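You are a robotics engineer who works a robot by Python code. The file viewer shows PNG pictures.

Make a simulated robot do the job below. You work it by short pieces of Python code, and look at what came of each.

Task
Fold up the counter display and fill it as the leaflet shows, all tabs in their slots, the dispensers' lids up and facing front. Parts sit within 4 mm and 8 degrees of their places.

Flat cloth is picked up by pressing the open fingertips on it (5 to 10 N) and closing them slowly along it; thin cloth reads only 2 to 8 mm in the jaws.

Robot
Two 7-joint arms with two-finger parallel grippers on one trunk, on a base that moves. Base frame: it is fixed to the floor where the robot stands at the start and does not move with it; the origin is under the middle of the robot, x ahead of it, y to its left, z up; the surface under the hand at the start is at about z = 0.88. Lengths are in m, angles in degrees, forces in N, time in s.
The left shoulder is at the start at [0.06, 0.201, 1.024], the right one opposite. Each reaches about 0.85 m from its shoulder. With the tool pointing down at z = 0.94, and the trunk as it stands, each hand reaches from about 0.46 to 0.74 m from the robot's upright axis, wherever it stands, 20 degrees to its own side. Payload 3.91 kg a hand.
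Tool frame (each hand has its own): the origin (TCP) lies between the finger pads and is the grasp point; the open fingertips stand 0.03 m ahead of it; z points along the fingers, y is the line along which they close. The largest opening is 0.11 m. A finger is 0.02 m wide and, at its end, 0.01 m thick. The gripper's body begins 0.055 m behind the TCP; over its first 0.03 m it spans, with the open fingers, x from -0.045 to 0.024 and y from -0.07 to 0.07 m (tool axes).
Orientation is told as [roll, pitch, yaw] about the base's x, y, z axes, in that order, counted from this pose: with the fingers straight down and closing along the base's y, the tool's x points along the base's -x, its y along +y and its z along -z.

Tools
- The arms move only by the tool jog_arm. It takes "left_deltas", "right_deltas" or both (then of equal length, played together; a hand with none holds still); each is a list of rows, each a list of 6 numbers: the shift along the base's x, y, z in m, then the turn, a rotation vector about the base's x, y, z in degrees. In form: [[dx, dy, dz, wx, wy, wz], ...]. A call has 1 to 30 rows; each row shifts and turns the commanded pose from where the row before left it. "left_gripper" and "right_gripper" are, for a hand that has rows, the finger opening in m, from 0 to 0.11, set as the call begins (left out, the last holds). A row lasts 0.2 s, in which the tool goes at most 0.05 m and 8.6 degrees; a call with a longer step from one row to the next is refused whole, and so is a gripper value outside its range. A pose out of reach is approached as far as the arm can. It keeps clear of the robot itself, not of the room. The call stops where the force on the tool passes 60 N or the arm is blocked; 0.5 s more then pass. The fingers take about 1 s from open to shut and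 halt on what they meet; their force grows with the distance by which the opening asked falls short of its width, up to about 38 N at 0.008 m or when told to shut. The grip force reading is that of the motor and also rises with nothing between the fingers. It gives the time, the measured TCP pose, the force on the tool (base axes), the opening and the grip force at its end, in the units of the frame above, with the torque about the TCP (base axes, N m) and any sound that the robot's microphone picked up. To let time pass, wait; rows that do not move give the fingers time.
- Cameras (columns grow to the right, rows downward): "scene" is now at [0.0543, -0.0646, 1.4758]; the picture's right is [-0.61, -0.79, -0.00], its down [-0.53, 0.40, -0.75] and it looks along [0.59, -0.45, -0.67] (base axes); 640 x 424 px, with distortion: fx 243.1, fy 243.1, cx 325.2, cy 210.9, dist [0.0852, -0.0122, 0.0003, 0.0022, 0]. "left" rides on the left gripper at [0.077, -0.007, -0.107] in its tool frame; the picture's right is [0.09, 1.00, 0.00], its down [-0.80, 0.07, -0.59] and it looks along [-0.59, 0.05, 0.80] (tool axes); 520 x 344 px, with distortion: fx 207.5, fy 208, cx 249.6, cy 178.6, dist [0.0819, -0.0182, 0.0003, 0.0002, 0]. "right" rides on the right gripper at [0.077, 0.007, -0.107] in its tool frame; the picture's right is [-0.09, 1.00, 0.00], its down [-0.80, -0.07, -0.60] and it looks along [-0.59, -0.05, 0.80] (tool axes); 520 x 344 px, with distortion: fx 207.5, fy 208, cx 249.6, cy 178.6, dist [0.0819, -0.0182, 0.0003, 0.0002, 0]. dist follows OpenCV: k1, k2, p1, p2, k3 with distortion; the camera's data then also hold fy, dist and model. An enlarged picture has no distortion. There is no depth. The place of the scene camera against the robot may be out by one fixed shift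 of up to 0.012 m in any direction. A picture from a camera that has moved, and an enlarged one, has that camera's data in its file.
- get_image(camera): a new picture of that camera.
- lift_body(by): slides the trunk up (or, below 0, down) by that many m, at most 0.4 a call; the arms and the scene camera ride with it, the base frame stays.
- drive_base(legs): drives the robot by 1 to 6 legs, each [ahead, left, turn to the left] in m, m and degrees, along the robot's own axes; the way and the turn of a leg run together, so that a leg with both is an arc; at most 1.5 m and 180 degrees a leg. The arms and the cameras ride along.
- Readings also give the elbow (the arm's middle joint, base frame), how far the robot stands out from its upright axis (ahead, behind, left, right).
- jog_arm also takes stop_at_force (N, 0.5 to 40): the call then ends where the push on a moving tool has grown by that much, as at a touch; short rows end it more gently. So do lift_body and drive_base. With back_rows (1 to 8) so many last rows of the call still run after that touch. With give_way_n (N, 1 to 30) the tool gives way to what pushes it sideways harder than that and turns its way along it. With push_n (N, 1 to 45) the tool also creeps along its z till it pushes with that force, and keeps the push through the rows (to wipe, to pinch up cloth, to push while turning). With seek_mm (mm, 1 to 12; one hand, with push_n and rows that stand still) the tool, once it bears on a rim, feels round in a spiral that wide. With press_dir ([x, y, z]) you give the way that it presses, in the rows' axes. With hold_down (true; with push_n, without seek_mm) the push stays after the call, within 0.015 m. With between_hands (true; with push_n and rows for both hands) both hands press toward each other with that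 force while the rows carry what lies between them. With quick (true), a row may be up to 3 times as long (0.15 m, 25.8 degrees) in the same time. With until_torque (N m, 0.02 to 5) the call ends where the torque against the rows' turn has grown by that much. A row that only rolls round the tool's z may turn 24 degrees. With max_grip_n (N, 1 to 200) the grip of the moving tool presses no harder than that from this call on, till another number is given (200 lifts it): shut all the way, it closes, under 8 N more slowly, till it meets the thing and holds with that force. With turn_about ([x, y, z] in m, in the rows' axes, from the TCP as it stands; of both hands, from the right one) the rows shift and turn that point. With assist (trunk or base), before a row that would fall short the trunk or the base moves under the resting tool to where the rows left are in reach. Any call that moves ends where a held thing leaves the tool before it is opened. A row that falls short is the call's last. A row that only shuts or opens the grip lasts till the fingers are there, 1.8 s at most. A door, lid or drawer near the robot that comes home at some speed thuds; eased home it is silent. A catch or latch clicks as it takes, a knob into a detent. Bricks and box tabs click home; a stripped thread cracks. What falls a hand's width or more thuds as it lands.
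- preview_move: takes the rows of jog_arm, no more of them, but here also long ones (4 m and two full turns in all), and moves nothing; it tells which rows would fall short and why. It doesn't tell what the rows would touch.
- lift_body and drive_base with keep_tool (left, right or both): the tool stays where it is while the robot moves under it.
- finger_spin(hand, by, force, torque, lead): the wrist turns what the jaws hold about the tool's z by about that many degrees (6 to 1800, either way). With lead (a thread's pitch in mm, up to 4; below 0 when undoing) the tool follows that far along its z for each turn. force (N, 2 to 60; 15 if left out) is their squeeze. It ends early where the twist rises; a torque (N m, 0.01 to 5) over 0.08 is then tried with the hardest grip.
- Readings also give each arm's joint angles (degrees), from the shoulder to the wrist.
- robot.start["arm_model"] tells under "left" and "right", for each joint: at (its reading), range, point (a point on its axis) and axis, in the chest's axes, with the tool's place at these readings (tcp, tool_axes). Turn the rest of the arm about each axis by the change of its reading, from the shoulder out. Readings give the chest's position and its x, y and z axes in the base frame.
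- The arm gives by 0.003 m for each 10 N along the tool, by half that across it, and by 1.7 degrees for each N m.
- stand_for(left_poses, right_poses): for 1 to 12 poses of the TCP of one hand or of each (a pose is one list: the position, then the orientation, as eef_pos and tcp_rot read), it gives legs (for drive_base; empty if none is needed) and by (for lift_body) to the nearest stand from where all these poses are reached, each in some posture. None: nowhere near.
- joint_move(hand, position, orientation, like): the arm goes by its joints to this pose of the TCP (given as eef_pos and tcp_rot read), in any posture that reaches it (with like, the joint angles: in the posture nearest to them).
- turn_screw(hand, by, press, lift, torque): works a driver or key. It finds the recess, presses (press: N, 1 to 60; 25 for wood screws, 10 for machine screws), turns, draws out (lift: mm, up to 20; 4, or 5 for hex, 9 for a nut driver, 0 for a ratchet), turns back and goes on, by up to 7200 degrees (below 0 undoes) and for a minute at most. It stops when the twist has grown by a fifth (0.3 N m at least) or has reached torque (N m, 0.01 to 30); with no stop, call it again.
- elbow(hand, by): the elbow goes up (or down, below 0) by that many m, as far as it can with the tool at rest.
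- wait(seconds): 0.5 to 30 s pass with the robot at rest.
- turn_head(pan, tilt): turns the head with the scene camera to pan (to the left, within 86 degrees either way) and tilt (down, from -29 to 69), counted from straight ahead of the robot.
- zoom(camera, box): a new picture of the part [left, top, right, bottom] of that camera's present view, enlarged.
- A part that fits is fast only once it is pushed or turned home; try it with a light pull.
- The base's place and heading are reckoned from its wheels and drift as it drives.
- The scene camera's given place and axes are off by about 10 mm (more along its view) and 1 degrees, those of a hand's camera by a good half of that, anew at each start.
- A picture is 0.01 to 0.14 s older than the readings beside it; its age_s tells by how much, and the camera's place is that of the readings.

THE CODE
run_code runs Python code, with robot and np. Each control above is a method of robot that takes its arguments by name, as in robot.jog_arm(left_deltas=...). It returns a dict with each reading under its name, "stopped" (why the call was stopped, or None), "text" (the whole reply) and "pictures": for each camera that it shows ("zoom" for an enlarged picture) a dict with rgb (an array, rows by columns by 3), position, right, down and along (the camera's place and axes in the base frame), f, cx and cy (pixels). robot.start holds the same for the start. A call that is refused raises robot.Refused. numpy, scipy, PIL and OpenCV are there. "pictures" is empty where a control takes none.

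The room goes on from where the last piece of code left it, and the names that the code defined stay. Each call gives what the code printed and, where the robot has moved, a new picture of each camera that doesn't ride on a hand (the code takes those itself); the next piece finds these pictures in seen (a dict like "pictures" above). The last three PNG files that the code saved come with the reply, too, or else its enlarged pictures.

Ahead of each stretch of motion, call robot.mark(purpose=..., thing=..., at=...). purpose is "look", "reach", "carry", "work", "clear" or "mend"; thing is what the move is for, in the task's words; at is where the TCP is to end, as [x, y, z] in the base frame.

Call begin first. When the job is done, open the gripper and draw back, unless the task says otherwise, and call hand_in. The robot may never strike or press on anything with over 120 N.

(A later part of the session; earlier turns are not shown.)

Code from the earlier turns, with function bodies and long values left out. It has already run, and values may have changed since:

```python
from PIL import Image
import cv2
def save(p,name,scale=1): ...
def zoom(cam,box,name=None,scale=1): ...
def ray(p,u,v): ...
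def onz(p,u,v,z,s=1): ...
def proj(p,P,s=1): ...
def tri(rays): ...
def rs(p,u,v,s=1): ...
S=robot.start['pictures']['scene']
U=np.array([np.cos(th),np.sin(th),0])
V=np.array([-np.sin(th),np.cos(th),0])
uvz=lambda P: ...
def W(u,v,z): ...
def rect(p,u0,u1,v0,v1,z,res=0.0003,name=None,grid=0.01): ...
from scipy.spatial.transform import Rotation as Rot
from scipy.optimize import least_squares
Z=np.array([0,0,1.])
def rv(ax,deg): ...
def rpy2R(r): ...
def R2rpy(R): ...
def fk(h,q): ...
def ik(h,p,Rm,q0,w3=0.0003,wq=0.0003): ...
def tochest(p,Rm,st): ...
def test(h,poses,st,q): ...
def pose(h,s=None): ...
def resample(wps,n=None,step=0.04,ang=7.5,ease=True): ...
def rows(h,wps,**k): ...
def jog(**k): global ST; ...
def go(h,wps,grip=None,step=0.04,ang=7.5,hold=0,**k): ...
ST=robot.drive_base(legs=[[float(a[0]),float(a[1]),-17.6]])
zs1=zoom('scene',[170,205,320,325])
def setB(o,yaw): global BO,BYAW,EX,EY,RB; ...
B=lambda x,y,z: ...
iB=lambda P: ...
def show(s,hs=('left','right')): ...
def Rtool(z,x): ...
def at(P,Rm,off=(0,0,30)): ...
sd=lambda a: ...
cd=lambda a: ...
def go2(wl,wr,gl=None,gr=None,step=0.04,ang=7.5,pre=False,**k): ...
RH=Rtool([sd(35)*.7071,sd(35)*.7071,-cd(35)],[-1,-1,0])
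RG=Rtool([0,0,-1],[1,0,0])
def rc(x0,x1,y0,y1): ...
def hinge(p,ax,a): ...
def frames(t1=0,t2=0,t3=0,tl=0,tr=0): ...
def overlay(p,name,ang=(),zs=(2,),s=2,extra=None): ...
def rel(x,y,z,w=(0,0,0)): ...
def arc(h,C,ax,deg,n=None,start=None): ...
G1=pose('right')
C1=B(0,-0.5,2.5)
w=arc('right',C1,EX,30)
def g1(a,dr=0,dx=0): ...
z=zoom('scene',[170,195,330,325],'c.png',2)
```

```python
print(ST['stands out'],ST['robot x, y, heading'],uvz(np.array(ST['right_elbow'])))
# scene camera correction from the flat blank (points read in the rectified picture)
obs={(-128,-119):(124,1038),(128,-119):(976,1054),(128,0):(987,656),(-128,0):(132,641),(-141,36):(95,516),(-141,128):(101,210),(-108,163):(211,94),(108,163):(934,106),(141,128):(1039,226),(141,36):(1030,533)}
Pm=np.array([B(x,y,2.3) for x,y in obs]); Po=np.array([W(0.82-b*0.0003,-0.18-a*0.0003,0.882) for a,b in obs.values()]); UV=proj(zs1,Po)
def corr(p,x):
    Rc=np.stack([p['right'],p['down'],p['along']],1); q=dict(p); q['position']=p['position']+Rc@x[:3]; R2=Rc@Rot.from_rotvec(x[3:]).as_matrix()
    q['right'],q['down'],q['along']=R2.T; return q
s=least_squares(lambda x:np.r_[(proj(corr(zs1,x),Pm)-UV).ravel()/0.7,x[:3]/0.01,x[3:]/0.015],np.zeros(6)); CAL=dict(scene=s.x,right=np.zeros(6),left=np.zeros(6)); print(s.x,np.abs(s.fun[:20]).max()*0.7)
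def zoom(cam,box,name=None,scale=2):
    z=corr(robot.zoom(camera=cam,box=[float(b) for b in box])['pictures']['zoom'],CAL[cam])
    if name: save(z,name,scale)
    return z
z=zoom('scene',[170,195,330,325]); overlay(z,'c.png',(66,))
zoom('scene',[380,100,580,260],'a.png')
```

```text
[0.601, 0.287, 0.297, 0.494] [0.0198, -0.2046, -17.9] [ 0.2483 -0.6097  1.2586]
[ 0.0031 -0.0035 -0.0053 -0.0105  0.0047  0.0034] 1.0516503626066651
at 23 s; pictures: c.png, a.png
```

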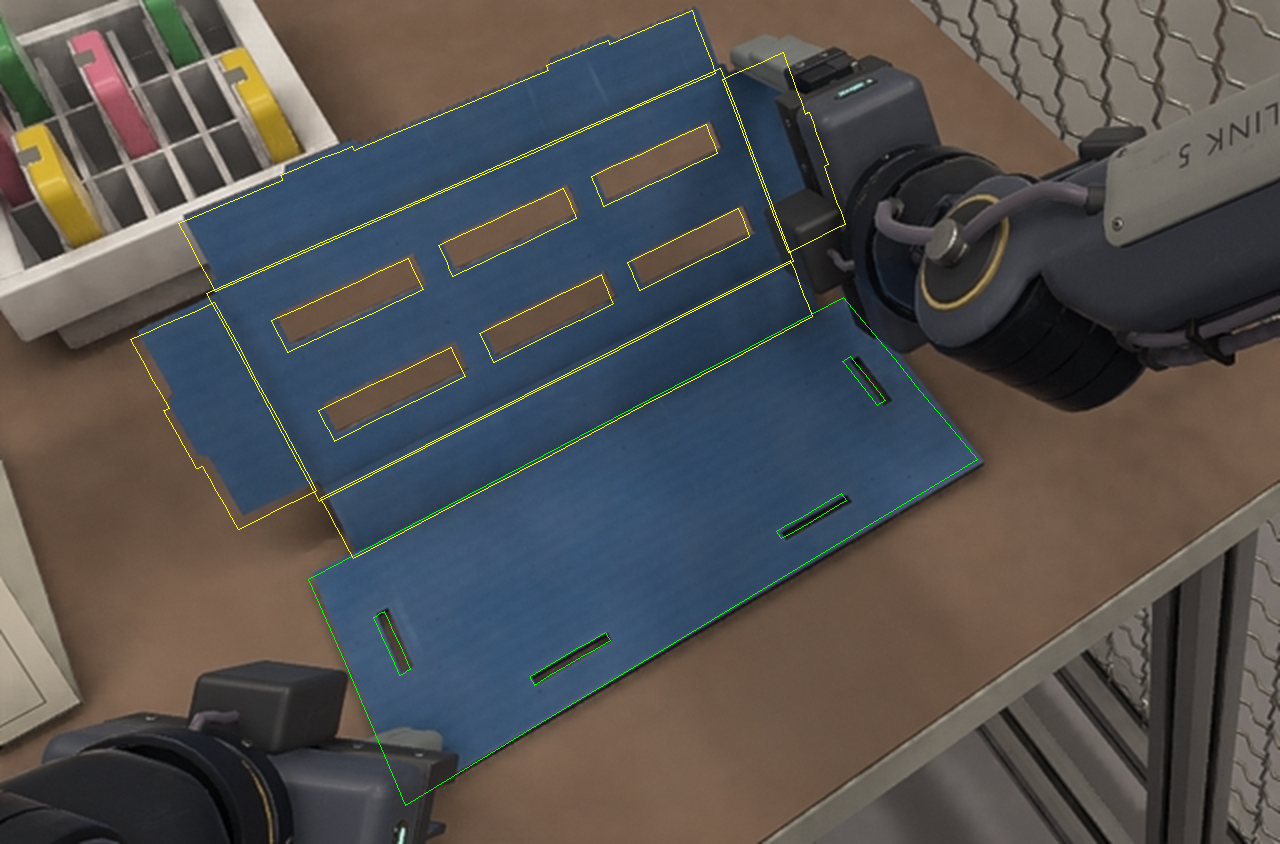

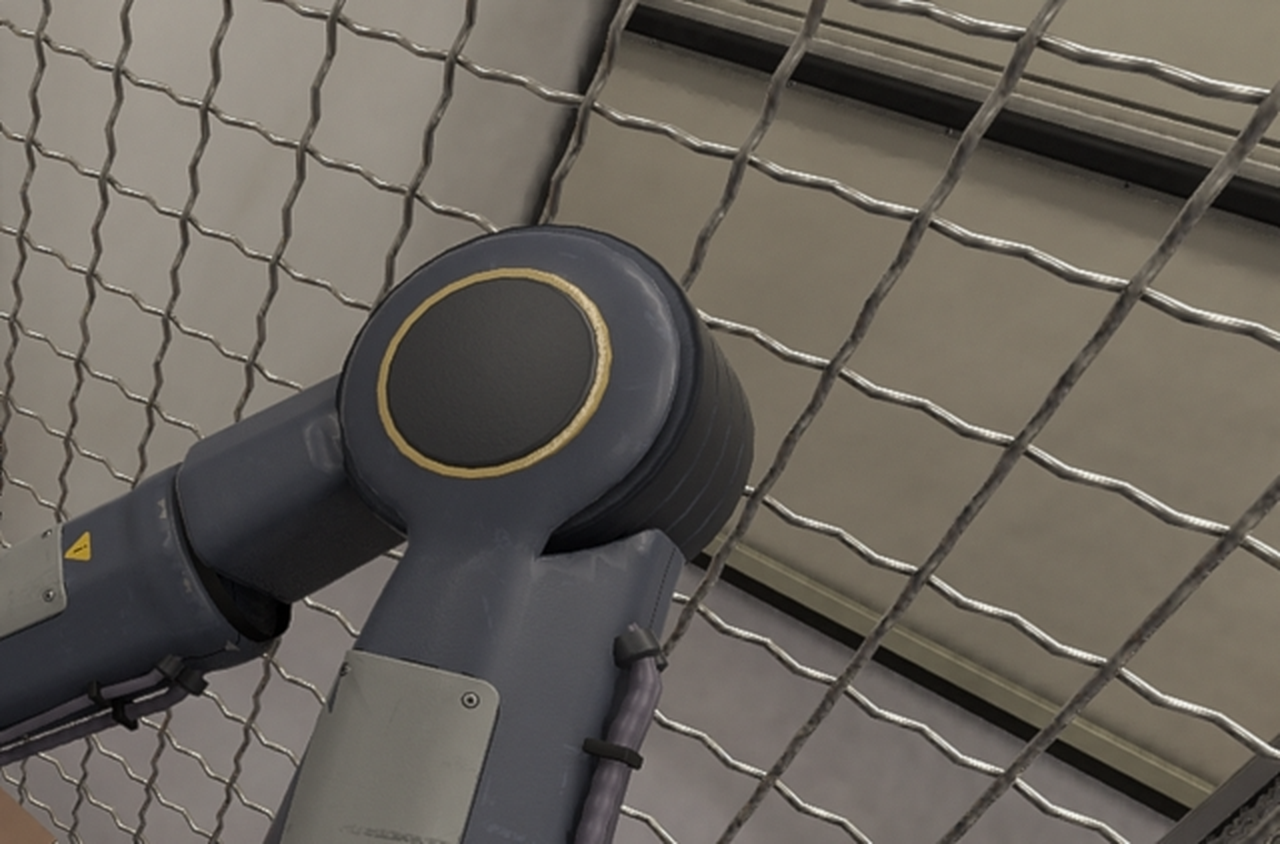

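```python
def chest(s=None):
    s=s or ST; return np.array(s['chest position']),np.array(s['chest axes']).T
def sim(h,wps,q=None,verbose=3,w3=0.00002):
    c,Rc=chest(); q=np.array(ST[h+'_joint angles'] if q is None else q)
    for i,(p,Rm) in enumerate(wps):
        q,e,er=ik(h,Rc.T@(p-c),Rc.T@Rm,q,w3=w3); el=uvz(Rc@fk(h,q)[2][3]+c)
        if verbose and (i%verbose==0 or i==len(wps)-1): print(i,np.round(q),'err %.3f %.1f'%(e,er),'elbow',np.round(el,3))
    return q
print('replay'); sim('right',[g1(a) for a in range(0,67,2)],q=[11.7,53.5,18.2,55.3,-36,75.6,-79.7])
print('on'); sim('right',[g1(a) for a in range(66,91,3)],verbose=2)
p,Rm=pose('right'); Cf=p+Rm@np.array([-0.016,0,0.029])
for sg in(1,-1):
    w=arc('right',Cf,Rm[:,1],sg*24); print('flap turn',sg,RB.T@w[-1][1][:,2]); sim('right',w,verbose=2)
pv=robot.preview_move(right_deltas=rows('right',[g1(a) for a in range(69,91,3)])); print(pv)
S2=robot.get_image(camera='scene')['pictures']['scene']
def rectv(p,v,u0,u1,z0,z1,res=0.001):
    zs=np.arange(z1,z0,-res); us=np.arange(u1,u0,-res); ZZ,UU=np.meshgrid(zs,us,indexing='ij')
    P=(UU[...,None]*U+v*V+ZZ[...,None]*Z).reshape(-1,3); Q=P-p['position']
    x=Q@p['right']/(Q@p['along']); y=Q@p['down']/(Q@p['along'])
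    k1,k2,p1,p2,k3=p['dist']; r2=x*x+y*y; f=1+k1*r2+k2*r2*r2
    x,y=x*f+2*p1*x*y+p2*(r2+2*x*x), y*f+p1*(r2+2*y*y)+2*p2*x*y
    return cv2.remap(p['rgb'],(x*p['f']+p['cx']).reshape(ZZ.shape).astype(np.float32),(y*p['f']+p['cy']).reshape(ZZ.shape).astype(np.float32),cv2.INTER_CUBIC)
Image.fromarray(np.concatenate([rectv(corr(S,CAL['scene']),-0.685,0.3,1.15,0.7,1.5),rectv(corr(S2,CAL['scene']),-0.685,0.3,1.15,0.7,1.5)],1)).save('a.png')
```

```text
replay
0 [ 12.  54.  18.  55. -36.  76. -80.] err 0.000 0.0 elbow [ 0.396 -0.52   1.192]
3 [ 13.  49.  18.  63. -37.  67. -78.] err 0.000 0.0 elbow [ 0.377 -0.528  1.213]
6 [ 14.  44.  18.  71. -38.  59. -75.] err 0.000 0.0 elbow [ 0.358 -0.535  1.232]
9 [ 15.  40.  18.  78. -40.  50. -72.] err 0.000 0.0 elbow [ 0.339 -0.538  1.248]
12 [ 15.  36.  17.  85. -43.  42. -69.] err 0.000 0.0 elbow [ 0.32  -0.54   1.263]
15 [ 15.  32.  15.  91. -46.  33. -64.] err 0.000 0.0 elbow [ 0.303 -0.538  1.277]
18 [ 12.  29.  10.  97. -52.  24. -58.] err 0.000 0.0 elbow [ 0.288 -0.531  1.29 ]
21 [  6.  26.   0. 103. -63.  13. -45.] err 0.000 0.0 elbow [ 0.277 -0.514  1.304]
24 [   8.   24.    2.  109. -110.   10.    1.] err 0.000 0.0 elbow [ 0.267 -0.519  1.307]
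27 [  25.   24.   21.  114. -138.   19.   23.] err 0.000 0.0 elbow [ 0.256 -0.557  1.292]
30 [  35.   26.   31.  118. -155.   27.   35.] err 0.000 0.0 elbow [ 0.25  -0.579  1.28 ]
33 [  45.   30.   42.  123. -164.   36.   38.] err 0.000 0.0 elbow [ 0.245 -0.609  1.258]
on
0 [  45.   30.   42.  123. -164.   36.   38.] err 0.000 0.0 elbow [ 0.245 -0.609  1.258]
2 [  65.   48.   67.  126. -164.   48.   17.] err 0.000 0.0 elbow [ 0.233 -0.686  1.161]
4 [  74.   90.   93.  129. -164.   61.  -29.] err 0.000 0.0 elbow [ 0.219 -0.701  0.912]
6 [  74.  118.  107.  130. -164.   61.  -60.] err 0.002 1.8 elbow [ 0.211 -0.61   0.776]
8 [  80.  118.  103.  131. -164.   51.  -60.] err 0.005 4.6 elbow [ 0.182 -0.616  0.774]
flap turn 1 [ 0.4097  0.8328 -0.3723]
0 [  42.   30.   40.  123. -160.   40.   36.] err 0.000 0.0 elbow [ 0.253 -0.603  1.26 ]
2 [  36.   31.   38.  124. -152.   49.   33.] err 0.000 0.0 elbow [ 0.268 -0.592  1.262]
4 [  31.   33.   37.  123. -145.   57.   30.] err 0.000 0.0 elbow [ 0.285 -0.582  1.259]
6 [  26.   35.   36.  122. -139.   66.   28.] err 0.000 0.0 elbow [ 0.303 -0.571  1.255]
7 [  23.   36.   35.  121. -137.   70.   28.] err 0.000 0.0 elbow [ 0.313 -0.565  1.252]
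flap turn -1 [-0.4037  0.8363 -0.3709]
0 [  55.   34.   52.  122. -164.   33.   31.] err 0.000 0.0 elbow [ 0.235 -0.637  1.234]
2 [  65.   40.   62.  120. -164.   26.   23.] err 0.000 0.0 elbow [ 0.218 -0.668  1.202]
4 [  70.   44.   66.  117. -164.   17.   18.] err 0.000 0.0 elbow [ 0.206 -0.685  1.179]
6 [  72.   46.   68.  113. -164.    8.   14.] err 0.000 0.0 elbow [ 0.199 -0.694  1.163]
7 [  73.   48.   68.  111. -164.    3.   13.] err 0.000 0.0 elbow [ 0.198 -0.698  1.156]
{'stopped': None, 'text': 'right hand would fall short: row 4, 5 (row 4: joint 2, 5 at its end (1 is at the shoulder); short by 0.009 m and 6.0 degrees; another posture of the arm reaches the last pose; with assist the robot looks for a place from which the rows are in reach)', 'right hand would fall short': 'row 4, 5 (row 4: joint 2, 5 at its end (1 is at the shoulder); short by 0.009 m and 6.0 degrees; another posture of the arm reaches the last pose; with assist the robot looks for a place from which the rows are in reach)', 'pictures': {}}
at 23 s; pictures: scene, a.png
```

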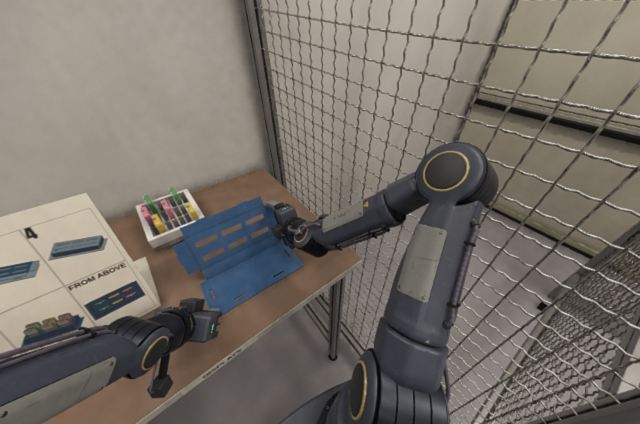

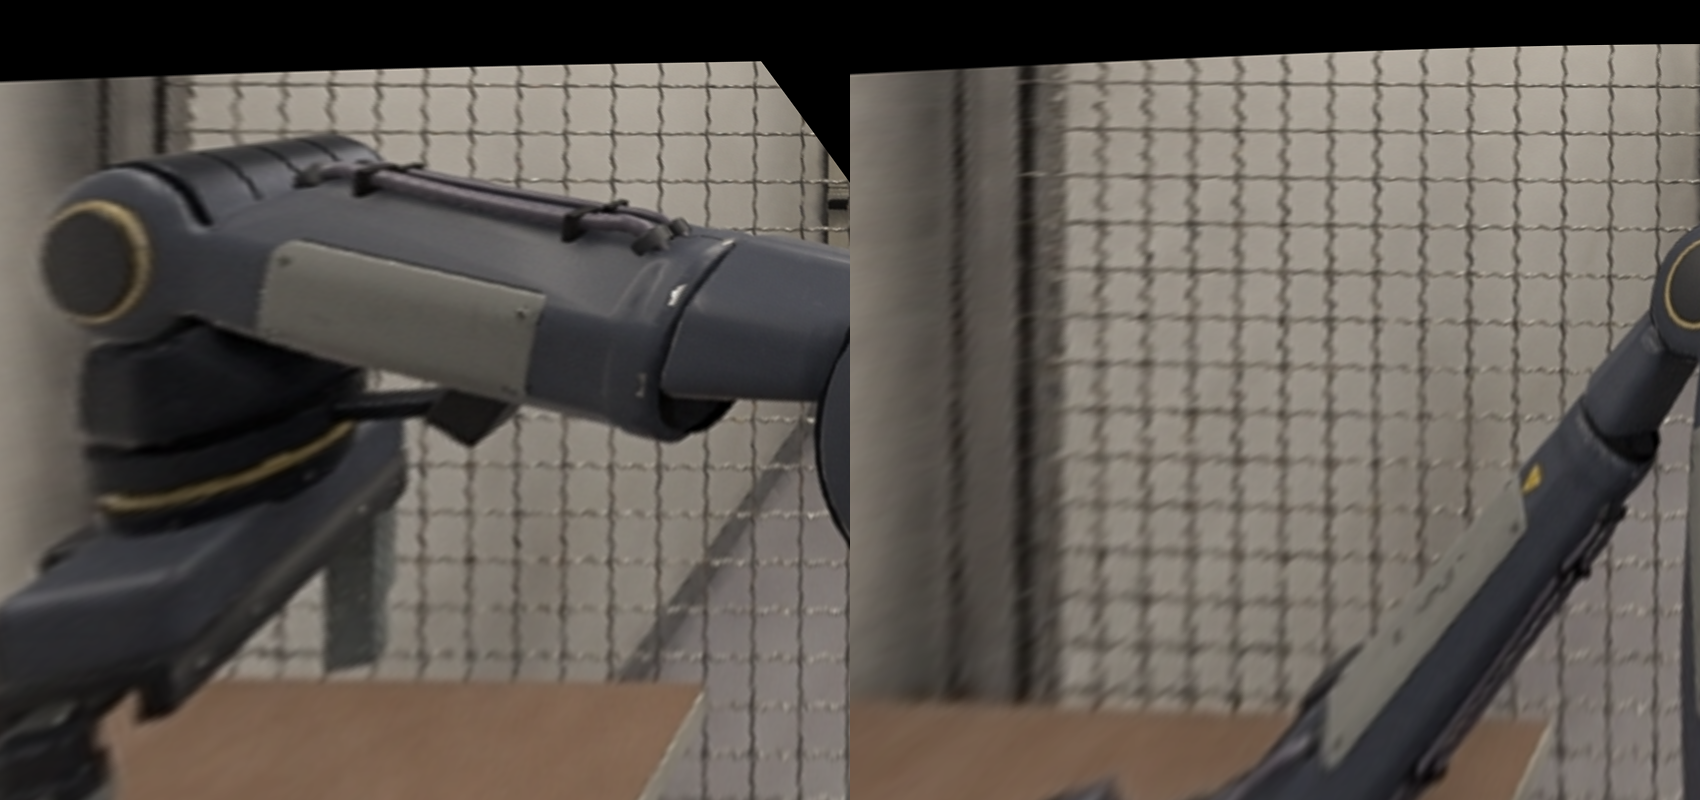

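```python
def dense(h,wps,start=None,step=0.01,ang=2.5):
    p,Rm=start or pose(h); out=[]
    for r_ in resample([(p,Rm)]+list(wps),step=step,ang=ang,ease=False):
        p=p+r_[:3]; Rm=Rot.from_rotvec(np.radians(r_[3:])).as_matrix()@Rm; out.append((p,Rm))
    return out
Rx=lambda a: rv(EX,a)@RG
wrel=[at(B(128,20,87),Rx(58)),at(B(124,0,135),Rx(30)),at(B(95,15,178),Rx(0))]
q1=sim('right',dense('right',wrel))
for X in (40,15,-10):
    print('X',X)
    w2=[at(B(X,35,165),Rx(0)),at(B(X,35,120),Rx(0)),at(B(X,0,112),Rx(0))]
    q2=sim('right',dense('right',w2,start=wrel[-1]),q=q1,verbose=0)
    sim('right',arc('right',B(0,0,34),EX,70,n=35,start=w2[-1]),q=q2,verbose=5)
```

```text
0 [  44.   27.   41.  122. -160.   32.   37.] err 0.000 0.0 elbow [ 0.238 -0.599  1.27 ]
3 [  35.   19.   32.  120. -141.   21.   25.] err 0.000 0.0 elbow [ 0.219 -0.565  1.302]
6 [ 24.  15.  21. 116. -95.  15. -16.] err 0.000 0.0 elbow [ 0.208 -0.54   1.319]
9 [ 31.  15.  33. 110. -61.  25. -49.] err 0.000 0.0 elbow [ 0.202 -0.548  1.316]
12 [ 32.  16.  38. 103. -49.  37. -61.] err 0.000 0.0 elbow [ 0.206 -0.552  1.313]
15 [ 30.  18.  39.  96. -43.  50. -66.] err 0.000 0.0 elbow [ 0.221 -0.555  1.307]
18 [ 25.  23.  39.  87. -42.  63. -68.] err 0.000 0.0 elbow [ 0.248 -0.556  1.296]
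21 [ 21.  28.  38.  77. -41.  76. -70.] err 0.000 0.0 elbow [ 0.278 -0.551  1.284]
24 [ 15.  34.  37.  66. -40.  88. -71.] err 0.000 0.0 elbow [ 0.31  -0.541  1.271]
26 [ 12.  38.  36.  58. -40.  96. -72.] err 0.000 0.0 elbow [ 0.332 -0.529  1.26 ]
X 40
0 [ 11.  37.  35.  75. -40.  81. -62.] err 0.000 0.0 elbow [ 0.329 -0.527  1.264]
5 [ 14.  29.  35.  89. -43.  67. -57.] err 0.000 0.0 elbow [ 0.286 -0.535  1.289]
10 [ 16.  21.  34. 102. -48.  53. -51.] err 0.000 0.0 elbow [ 0.246 -0.535  1.309]
15 [ 15.  15.  31. 114. -59.  38. -39.] err 0.000 0.0 elbow [ 0.214 -0.529  1.322]
20 [ 12.  12.  27. 125. -85.  29. -12.] err 0.000 0.0 elbow [ 0.197 -0.522  1.329]
25 [  16.   13.   29.  134. -124.   32.   25.] err 0.000 0.0 elbow [ 0.203 -0.528  1.326]
30 [  21.   20.   32.  142. -150.   50.   46.] err 0.000 0.0 elbow [ 0.239 -0.544  1.307]
34 [  22.   30.   30.  146. -163.   68.   52.] err 0.000 0.0 elbow [ 0.287 -0.557  1.275]
X 15
0 [  8.  38.  35.  75. -40.  82. -59.] err 0.000 0.0 elbow [ 0.337 -0.516  1.263]
5 [ 10.  30.  35.  89. -43.  68. -54.] err 0.000 0.0 elbow [ 0.296 -0.526  1.288]
10 [ 11.  23.  34. 102. -49.  54. -46.] err 0.000 0.0 elbow [ 0.258 -0.527  1.307]
15 [ 10.  17.  31. 113. -61.  41. -33.] err 0.000 0.0 elbow [ 0.227 -0.523  1.321]
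20 [  7.  14.  27. 124. -86.  32.  -7.] err 0.000 0.0 elbow [ 0.211 -0.517  1.328]
25 [   9.   16.   28.  134. -120.   37.   26.] err 0.000 0.0 elbow [ 0.219 -0.521  1.324]
30 [  12.   23.   30.  141. -144.   54.   46.] err 0.000 0.0 elbow [ 0.258 -0.529  1.306]
34 [  13.   33.   27.  145. -158.   72.   53.] err 0.000 0.0 elbow [ 0.307 -0.533  1.277]
X -10
0 [  5.  40.  34.  74. -41.  82. -56.] err 0.000 0.0 elbow [ 0.345 -0.504  1.262]
5 [  7.  32.  34.  88. -44.  68. -50.] err 0.000 0.0 elbow [ 0.306 -0.515  1.287]
10 [  7.  25.  33. 101. -51.  55. -42.] err 0.000 0.0 elbow [ 0.27  -0.518  1.306]
15 [  5.  19.  30. 113. -63.  43. -28.] err 0.000 0.0 elbow [ 0.24  -0.515  1.32 ]
20 [  2.  17.  26. 123. -87.  36.  -4.] err 0.000 0.0 elbow [ 0.226 -0.51   1.327]
25 [   3.   18.   27.  133. -117.   41.   26.] err 0.000 0.0 elbow [ 0.236 -0.511  1.323]
30 [   4.   26.   27.  140. -139.   57.   46.] err 0.000 0.0 elbow [ 0.275 -0.512  1.306]
34 [   4.   35.   25.  144. -152.   74.   54.] err 0.000 0.0 elbow [ 0.323 -0.506  1.278]
at 23 s; pictures: none, as the robot has not moved
```

```python
robot.mark(purpose='reach',thing='counter display, top edge of the raised panel',at=wrel[-1][0].tolist())
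rr=[[0]*6]*3+rows('right',wrel,step=0.03,ang=6.5)
jog(right_deltas=rr,right_gripper=0.11); print(ST['stands out']); show(ST,['left'])
z=zoom('scene',[170,195,330,325]); overlay(z,'c.png',(60,)); zs=z
z=zoom('right',[60,20,460,240]); overlay(z,'a.png',(60,)); zr=z
```

```text
t 27.6 stopped: None
right TCP [ 92.   14.7 208.2] tip [ 92.1  14.6 178.2] z [ 0.002 -0.003 -1.   ] y [ 0.004 -1.     0.003] F [-0.9 -0.3  0.2] T [0.01 0.   0.03] w 0.1099 g 0.0 
   q [7.1, 36.1, 26.8, 58.1, -34.8, 94.4, -74.8] elb [ 0.33 -0.52  1.27]
[0.629, 0.287, 0.297, 0.394]
t 27.6 stopped: None
left TCP [-128.4 -120.7   33.4] tip [-116.1 -108.4    9. ] z [ 0.41   0.413 -0.813] y [-0.711  0.703 -0.001] F [-1.3 -1.4 18.6] T [ 0.1  -0.1  -0.02] w 0.0 g 27.1 
   q [-33.8, 32.1, -8.2, 121.9, -31.1, 2.0, 8.9] elb [0.29 0.01 1.33]
at 28 s; pictures: scene, c.png, a.png
```

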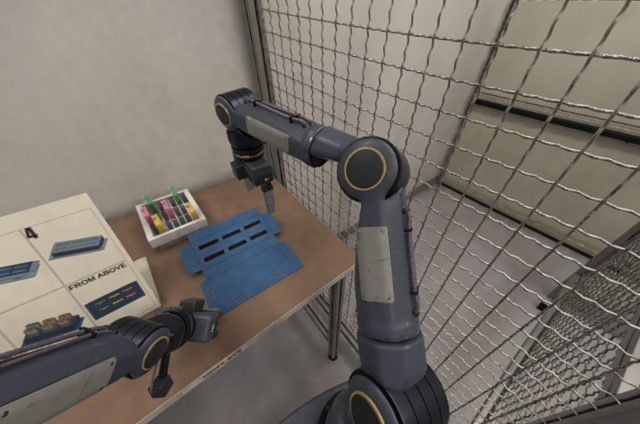

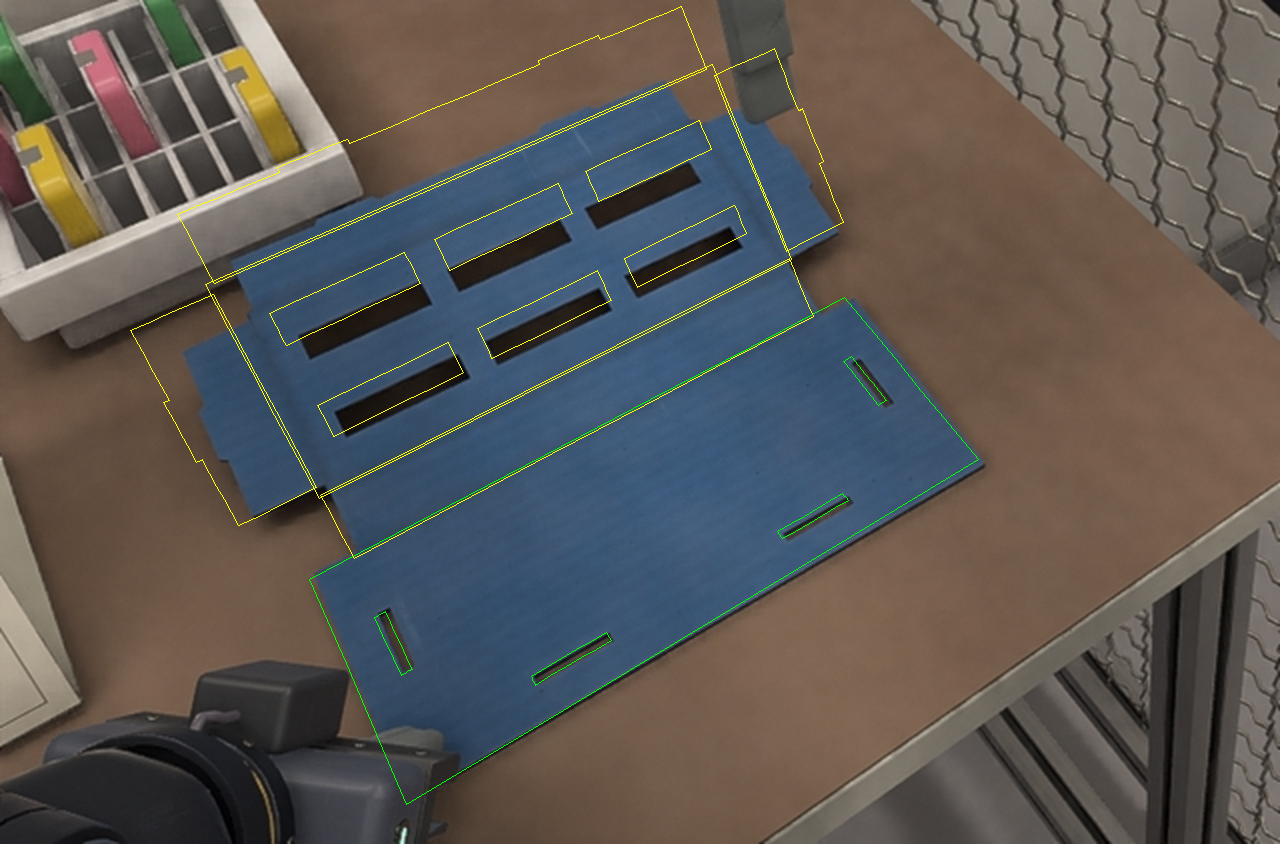

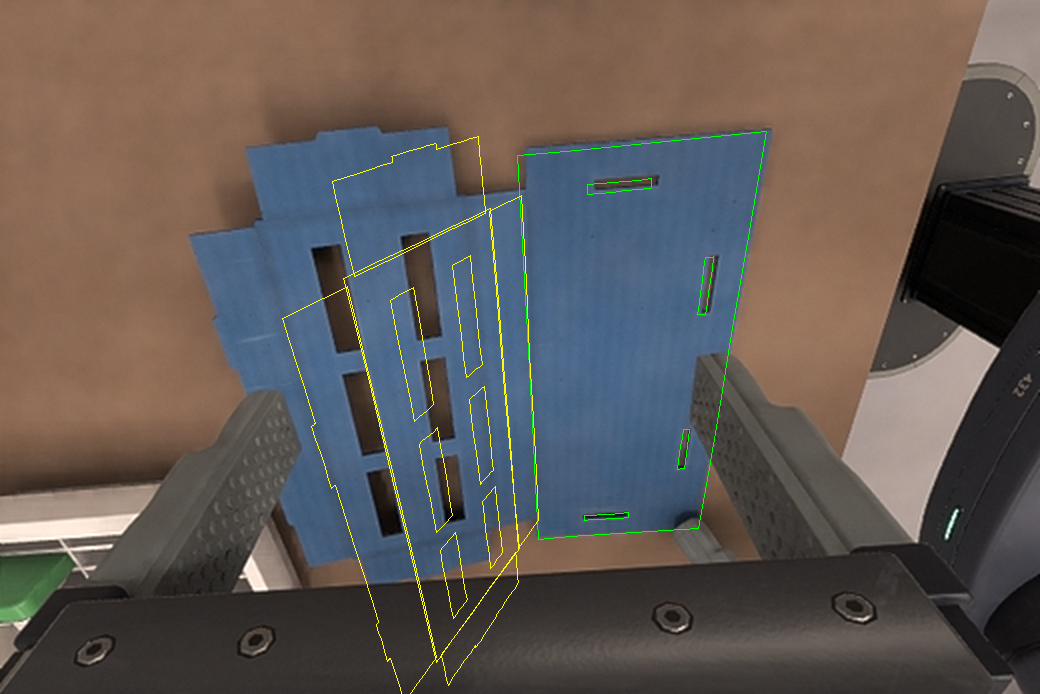

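```python
def fit(obs,a0,free=(0,1,2,3,4),base=True):
    a0=np.array(list(a0)+[0]*(5-len(a0)),float)
    def f(x):
        a=a0.copy(); a[list(free)]=x[3:]; F=frames(*a); res=[]
        for p,pan,q,uv in obs:
            P=(F[pan]@np.r_[q,1])[:3]; P=rv(Z,x[2])@P+[x[0],x[1],0]
            res+=list(proj(p,B(*P),2)[0]-uv)
        return np.r_[res,x[:3]*(0.01 if base else 100),0.01*(x[3:]-a0[list(free)])]
    s=least_squares(f,np.r_[0,0,0.01,a0[list(free)]]); a=a0.copy(); a[list(free)]=s.x[3:]
    print('base dx,dy,dyaw',np.round(s.x[:3],2),'angles',np.round(a,1),'res',np.round(s.fun[:2*len(obs)],0)); return s.x[:3],a
def moveB(d): setB(B(d[0],d[1],0),BYAW+d[2])
d,a=fit([(zr,'right',(141,36,2.3),(447,128)),(zr,'right',(141,128,2.3),(247,148)),(zr,'front',(108,163,2.3),(190,235)),(zr,'deck',(111,133,2.3),(255,221)),(zr,'deck',(110,36,2.3),(456,196)),(zr,'base',(128,0,2.3),(526,148)),(zr,'base',(128,-119,2.3),(771,128)),(zr,'front',(-108,163,2.3),(310,566)),
 (zs,'front',(-108,163,2.3),(230,261)),(zs,'front',(108,163,2.3),(665,83)),(zs,'left',(-141,128,2.3),(183,353)),(zs,'left',(-141,36,2.3),(251,515)),(zs,'right',(141,36,2.3),(839,231)),(zs,'base',(-128,0,2.3),(315,576)),(zs,'base',(128,-119,2.3),(985,464)),(zs,'base',(128,0,2.3),(850,298))],(15,))
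moveB(d)
overlay(zs,'c.png',a); overlay(zr,'a.png',a)
z=zoom('left',[250,130,400,230]); overlay(z,'b.png',a)
```

```text
base dx,dy,dyaw [ 2.57 -1.37 -0.94] angles [13.2 -2.1 15.  10.1  4.2] res [ 2. -1. -4. -0. -1.  3. -2. -1. -0.  3. -2.  1.  3.  2.  1.  2.  3.  3. -1. -0.  0. -0.  1.  0.  0.  1.  0. -2. -1.  0.  3.  1.]
at 28 s; pictures: c.png, a.png, b.png
```

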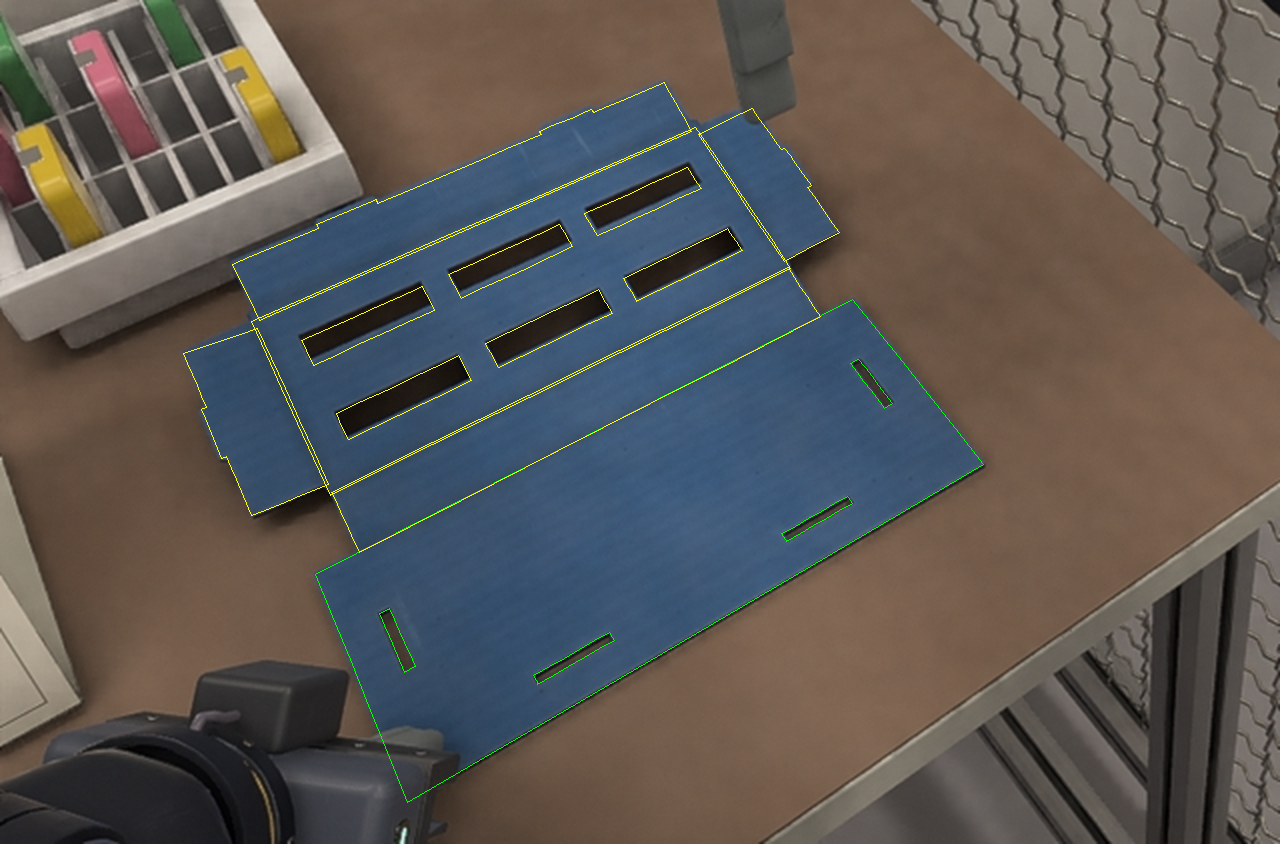

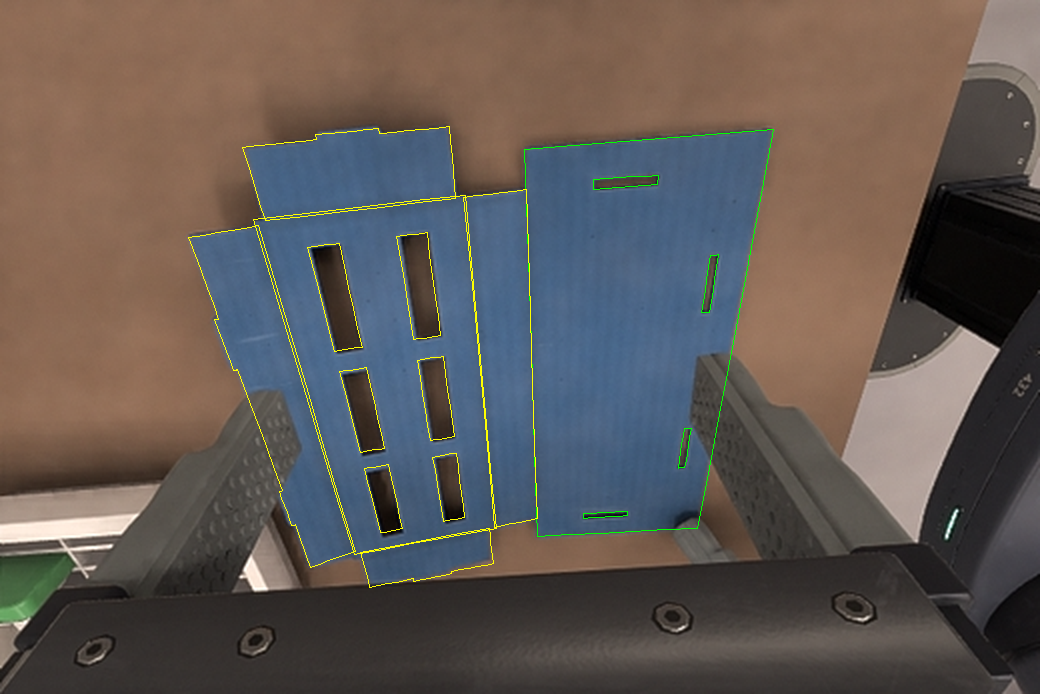

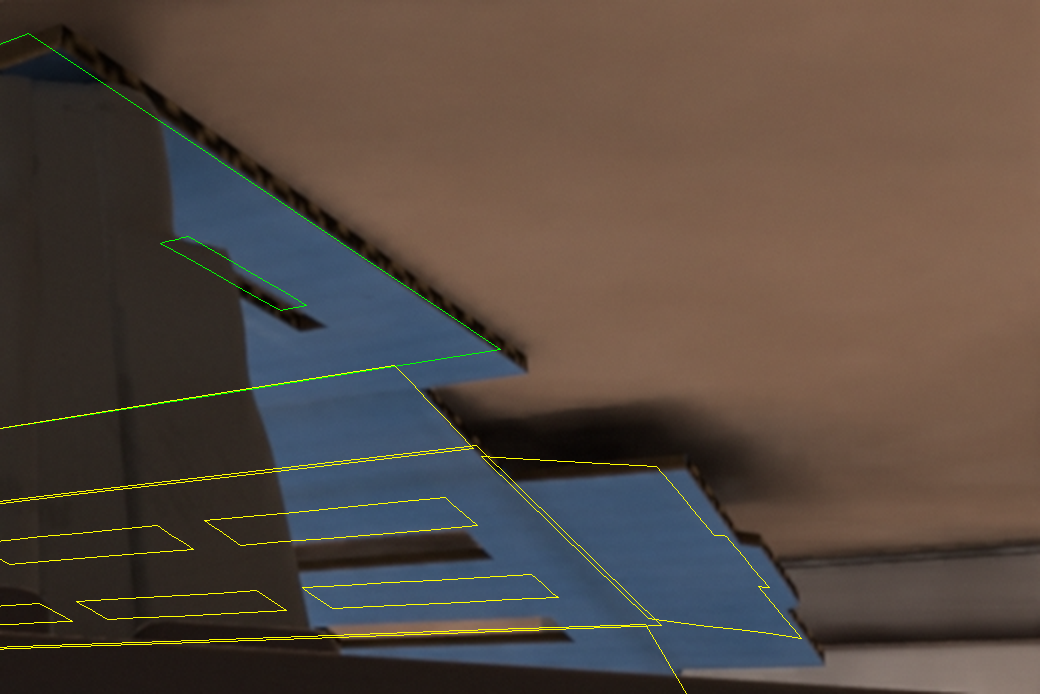

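```python
def pt(pan,q,ang): return (frames(*ang)[pan]@np.r_[q,1])[:3]
OFFR=(0,-55,30); XS=30
app=[at(B(XS+15,150,110),RG,OFFR),at(B(XS,171,62),RG,OFFR),at(B(XS,171,12),RG,OFFR),at(B(XS,164,7),RG,OFFR)]
RG=Rtool([0,0,-1],[1,0,0])
app=[at(B(XS+15,150,110),RG,OFFR),at(B(XS,171,62),RG,OFFR),at(B(XS,171,12),RG,OFFR),at(B(XS,164,7),RG,OFFR)]
ph1=[]
for f in np.linspace(0,1,11):
    ang=(14+f*40,f*36,3*np.sin(np.pi*f)); E=pt('front',(XS,163,0),ang); s=31+10*f**2
    ph1.append(at(B(XS,E[1],E[2]-s),RG,OFFR))
ph2=[]
for t2 in np.arange(39,90.1,3):
    T=pt('deck',(XS,122,0),(t2*(1+0.55*cd(t2)),t2)); ph2.append(at(B(*T),RG,OFFR))
print([tuple(np.round(iB(p+Rm@np.array(OFFR)/1000))[1:]) for p,Rm in ph1+ph2])
sim('right',dense('right',app+ph1+ph2),verbose=6)
print(robot.preview_move(right_deltas=rows('right',app+ph1+ph2))['text'])
```

```text
[(np.float64(158.0), np.float64(8.0)), (np.float64(152.0), np.float64(28.0)), (np.float64(144.0), np.float64(45.0)), (np.float64(133.0), np.float64(62.0)), (np.float64(121.0), np.float64(76.0)), (np.float64(107.0), np.float64(89.0)), (np.float64(91.0), np.float64(99.0)), (np.float64(74.0), np.float64(107.0)), (np.float64(57.0), np.float64(113.0)), (np.float64(38.0), np.float64(116.0)), (np.float64(20.0), np.float64(117.0)), (np.float64(12.0), np.float64(117.0)), (np.float64(-0.0), np.float64(117.0)), (np.float64(-11.0), np.float64(116.0)), (np.float64(-22.0), np.float64(113.0)), (np.float64(-32.0), np.float64(110.0)), (np.float64(-41.0), np.float64(105.0)), (np.float64(-50.0), np.float64(100.0)), (np.float64(-57.0), np.float64(95.0)), (np.float64(-64.0), np.float64(89.0)), (np.float64(-70.0), np.float64(83.0)), (np.float64(-75.0), np.float64(76.0)), (np.float64(-79.0), np.float64(70.0)), (np.float64(-82.0), np.float64(64.0)), (np.float64(-85.0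), np.float64(57.0)), (np.float64(-87.0), np.float64(51.0)), (np.float64(-89.0), np.float64(45.0)), (np.float64(-89.0), np.float64(39.0)), (np.float64(-90.0), np.float64(34.0))]
0 [  7.  38.  27.  57. -35.  94. -75.] err 0.000 0.0 elbow [ 0.335 -0.512  1.267]
6 [  3.  47.  25.  49. -37.  93. -74.] err 0.000 0.0 elbow [ 0.377 -0.491  1.236]
12 [  1.  56.  23.  39. -39.  92. -74.] err 0.000 0.0 elbow [ 0.412 -0.466  1.2  ]
18 [  1.  62.  22.  39. -39.  87. -74.] err 0.000 0.0 elbow [ 0.428 -0.46   1.173]
24 [  3.  58.  22.  49. -39.  81. -71.] err 0.000 0.0 elbow [ 0.418 -0.474  1.186]
30 [  3.  50.  23.  56. -37.  84. -69.] err 0.000 0.0 elbow [ 0.389 -0.484  1.224]
36 [  3.  40.  24.  68. -35.  83. -65.] err 0.000 0.0 elbow [ 0.347 -0.498  1.263]
42 [  5.  30.  25.  82. -32.  79. -62.] err 0.000 0.0 elbow [ 0.299 -0.511  1.293]
48 [  7.  22.  26.  97. -30.  73. -59.] err 0.000 0.0 elbow [ 0.255 -0.517  1.313]
54 [  8.  19.  25. 109. -31.  63. -56.] err 0.000 0.0 elbow [ 0.239 -0.519  1.319]
57 [  8.  21.  23. 113. -33.  58. -54.] err 0.000 0.0 elbow [ 0.249 -0.52   1.315]
every row is in reach
at 28 s; pictures: scene
```

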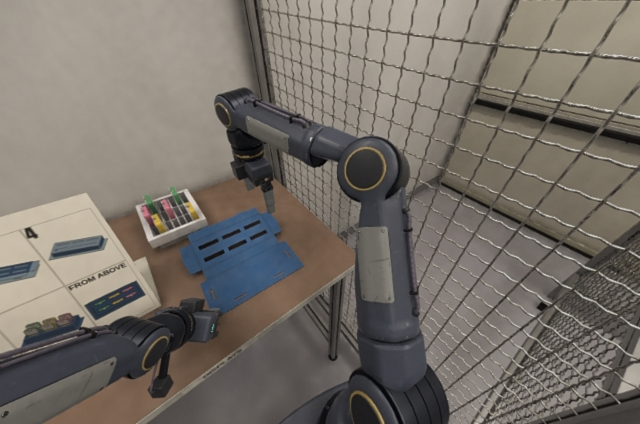

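```python
for a_,b_ in(((190,235),(665,83)),((310,566),(230,261)),((447,128),(839,231))):
    P,e=tri([rs(zr,*a_,2),rs(zs,*b_,2)]); print(np.round(iB(P),1),np.round(e,4))
app=[at(B(XS+15,150,110),RG,OFFR),at(B(XS,170,62),RG,OFFR),at(B(XS,169,28),RG,OFFR),at(B(XS,163,21),RG,OFFR)]
ph1=[]
for f in np.linspace(0,1,11):
    ang=(14+f*40,f*36,3*np.sin(np.pi*f)); E=pt('front',(XS,162,0),ang)
    ph1.append(at(B(XS,E[1],min(E[2]-18,106+11*f)),RG,OFFR))
print([tuple(np.round(iB(p+Rm@np.array(OFFR)/1000))[1:].tolist()) for p,Rm in ph1])
robot.mark(purpose='work',thing='counter display base, hold it down',at=pose('left')[0].tolist())
jog(left_deltas=[[0]*6]*2,push_n=30,press_dir=[0,0,-1],hold_down=True)
robot.mark(purpose='reach',thing='counter display, far edge of the panel',at=app[-1][0].tolist())
go('right',app,step=0.025)
z=zoom('right',[60,40,460,240]); overlay(z,'a.png',(13,))
```

```text
[108.7 156.4  41.5] [0.0005 0.0005]
[-107.9  158.1   41.9] [0.0011 0.0011]
[140.8  35.4  12.4] [0.0004 0.0004]
[(157.0, 21.0), (152.0, 40.0), (143.0, 58.0), (133.0, 75.0), (120.0, 90.0), (106.0, 104.0), (91.0, 113.0), (74.0, 114.0), (56.0, 115.0), (38.0, 116.0), (20.0, 117.0)]
t 28.2 stopped: None
left TCP [-129.  -121.6   33.2] tip [-116.9 -108.9    8.9] z [ 0.404  0.425 -0.81 ] y [-0.722  0.692  0.003] F [-2.3 -3.6 29.8] T [ 0.12 -0.11  0.03] w 0.0 g 26.0 
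   q [-34.4, 32.3, -8.9, 122.1, -31.1, 1.2, 9.0] elb [0.29 0.01 1.33]
  > left_mean force: [-0.53, 4.24, 25.01]
  > right_mean force: [0.65, -0.26, -0.05]
t 30.8 stopped: None
right TCP [ 32.2 107.6  53. ] tip [ 32.2 107.7  23. ] z [-0.     0.003 -1.   ] y [ 0.002 -1.    -0.003] F [-0.4  0.3 -0.1] T [0.02 0.02 0.01] w 0.1099 g 0.0 
   q [2.7, 59.9, 22.0, 45.5, -39.2, 82.3, -71.9] elb [ 0.42 -0.47  1.18]
at 31 s; pictures: scene, a.png
```

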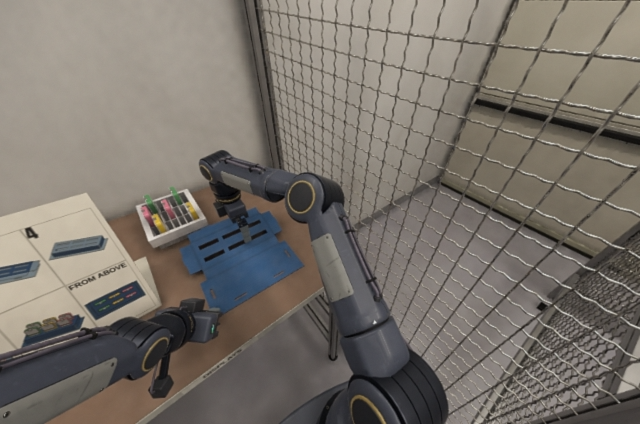

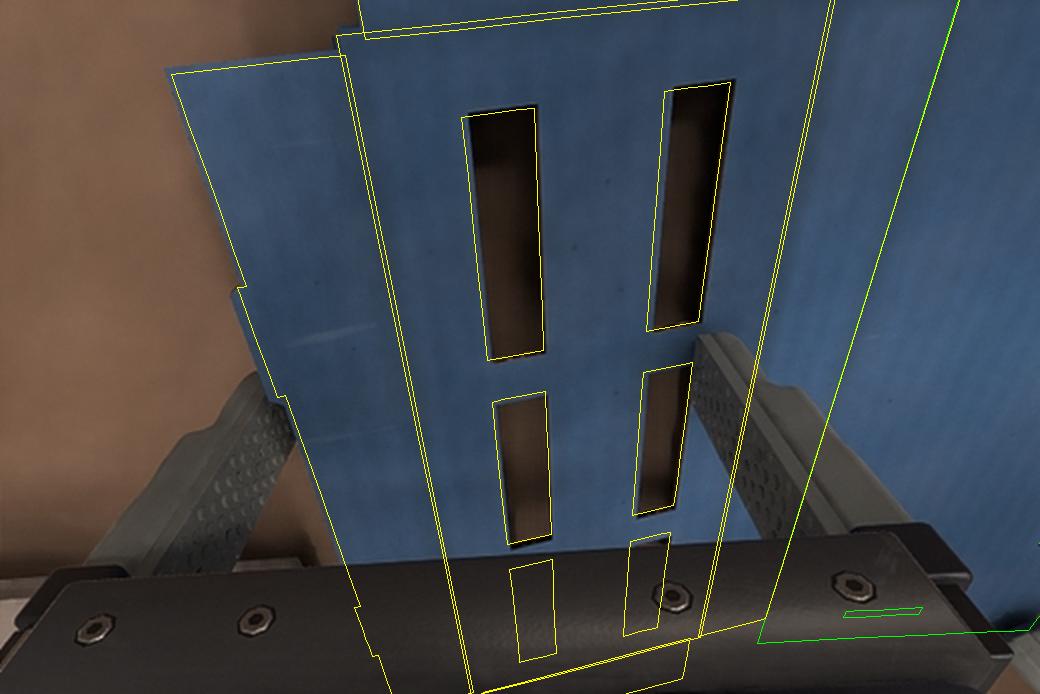

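```python
robot.mark(purpose='work',thing='counter display, fold the back wall up',at=ph1[-1][0].tolist())
rr=rows('right',[at(B(XS-1,156,22),RG,OFFR)],step=0.005,ease=False)
rr+=resample([at(B(XS-1,156,22),RG,OFFR)]+ph1[1:],step=0.014)
jog(right_deltas=rr+[[0]*6]*2)
zs=zoom('scene',[170,195,330,325]); overlay(zs,'c.png',(54,36))
zr=zoom('right',[40,0,500,260]); overlay(zr,'a.png',(54,36))
```

```text
t 34.9 stopped: None
right TCP [ 30.3 -35.2 147.4] tip [ 30.3 -35.2 117.4] z [ 0.     0.002 -1.   ] y [-0.007 -1.    -0.002] F [ 0.4 -0.3 -0.5] T [-0.04  0.01 -0.01] w 0.1099 g 0.0 
   q [5.9, 31.1, 26.9, 81.2, -33.2, 79.4, -61.0] elb [ 0.3  -0.51  1.29]
  > left_mean force: [-0.92, 2.25, 30.05]
  > right_mean force: [0.76, 0.12, -0.07]
at 35 s; pictures: scene, c.png, a.png
```

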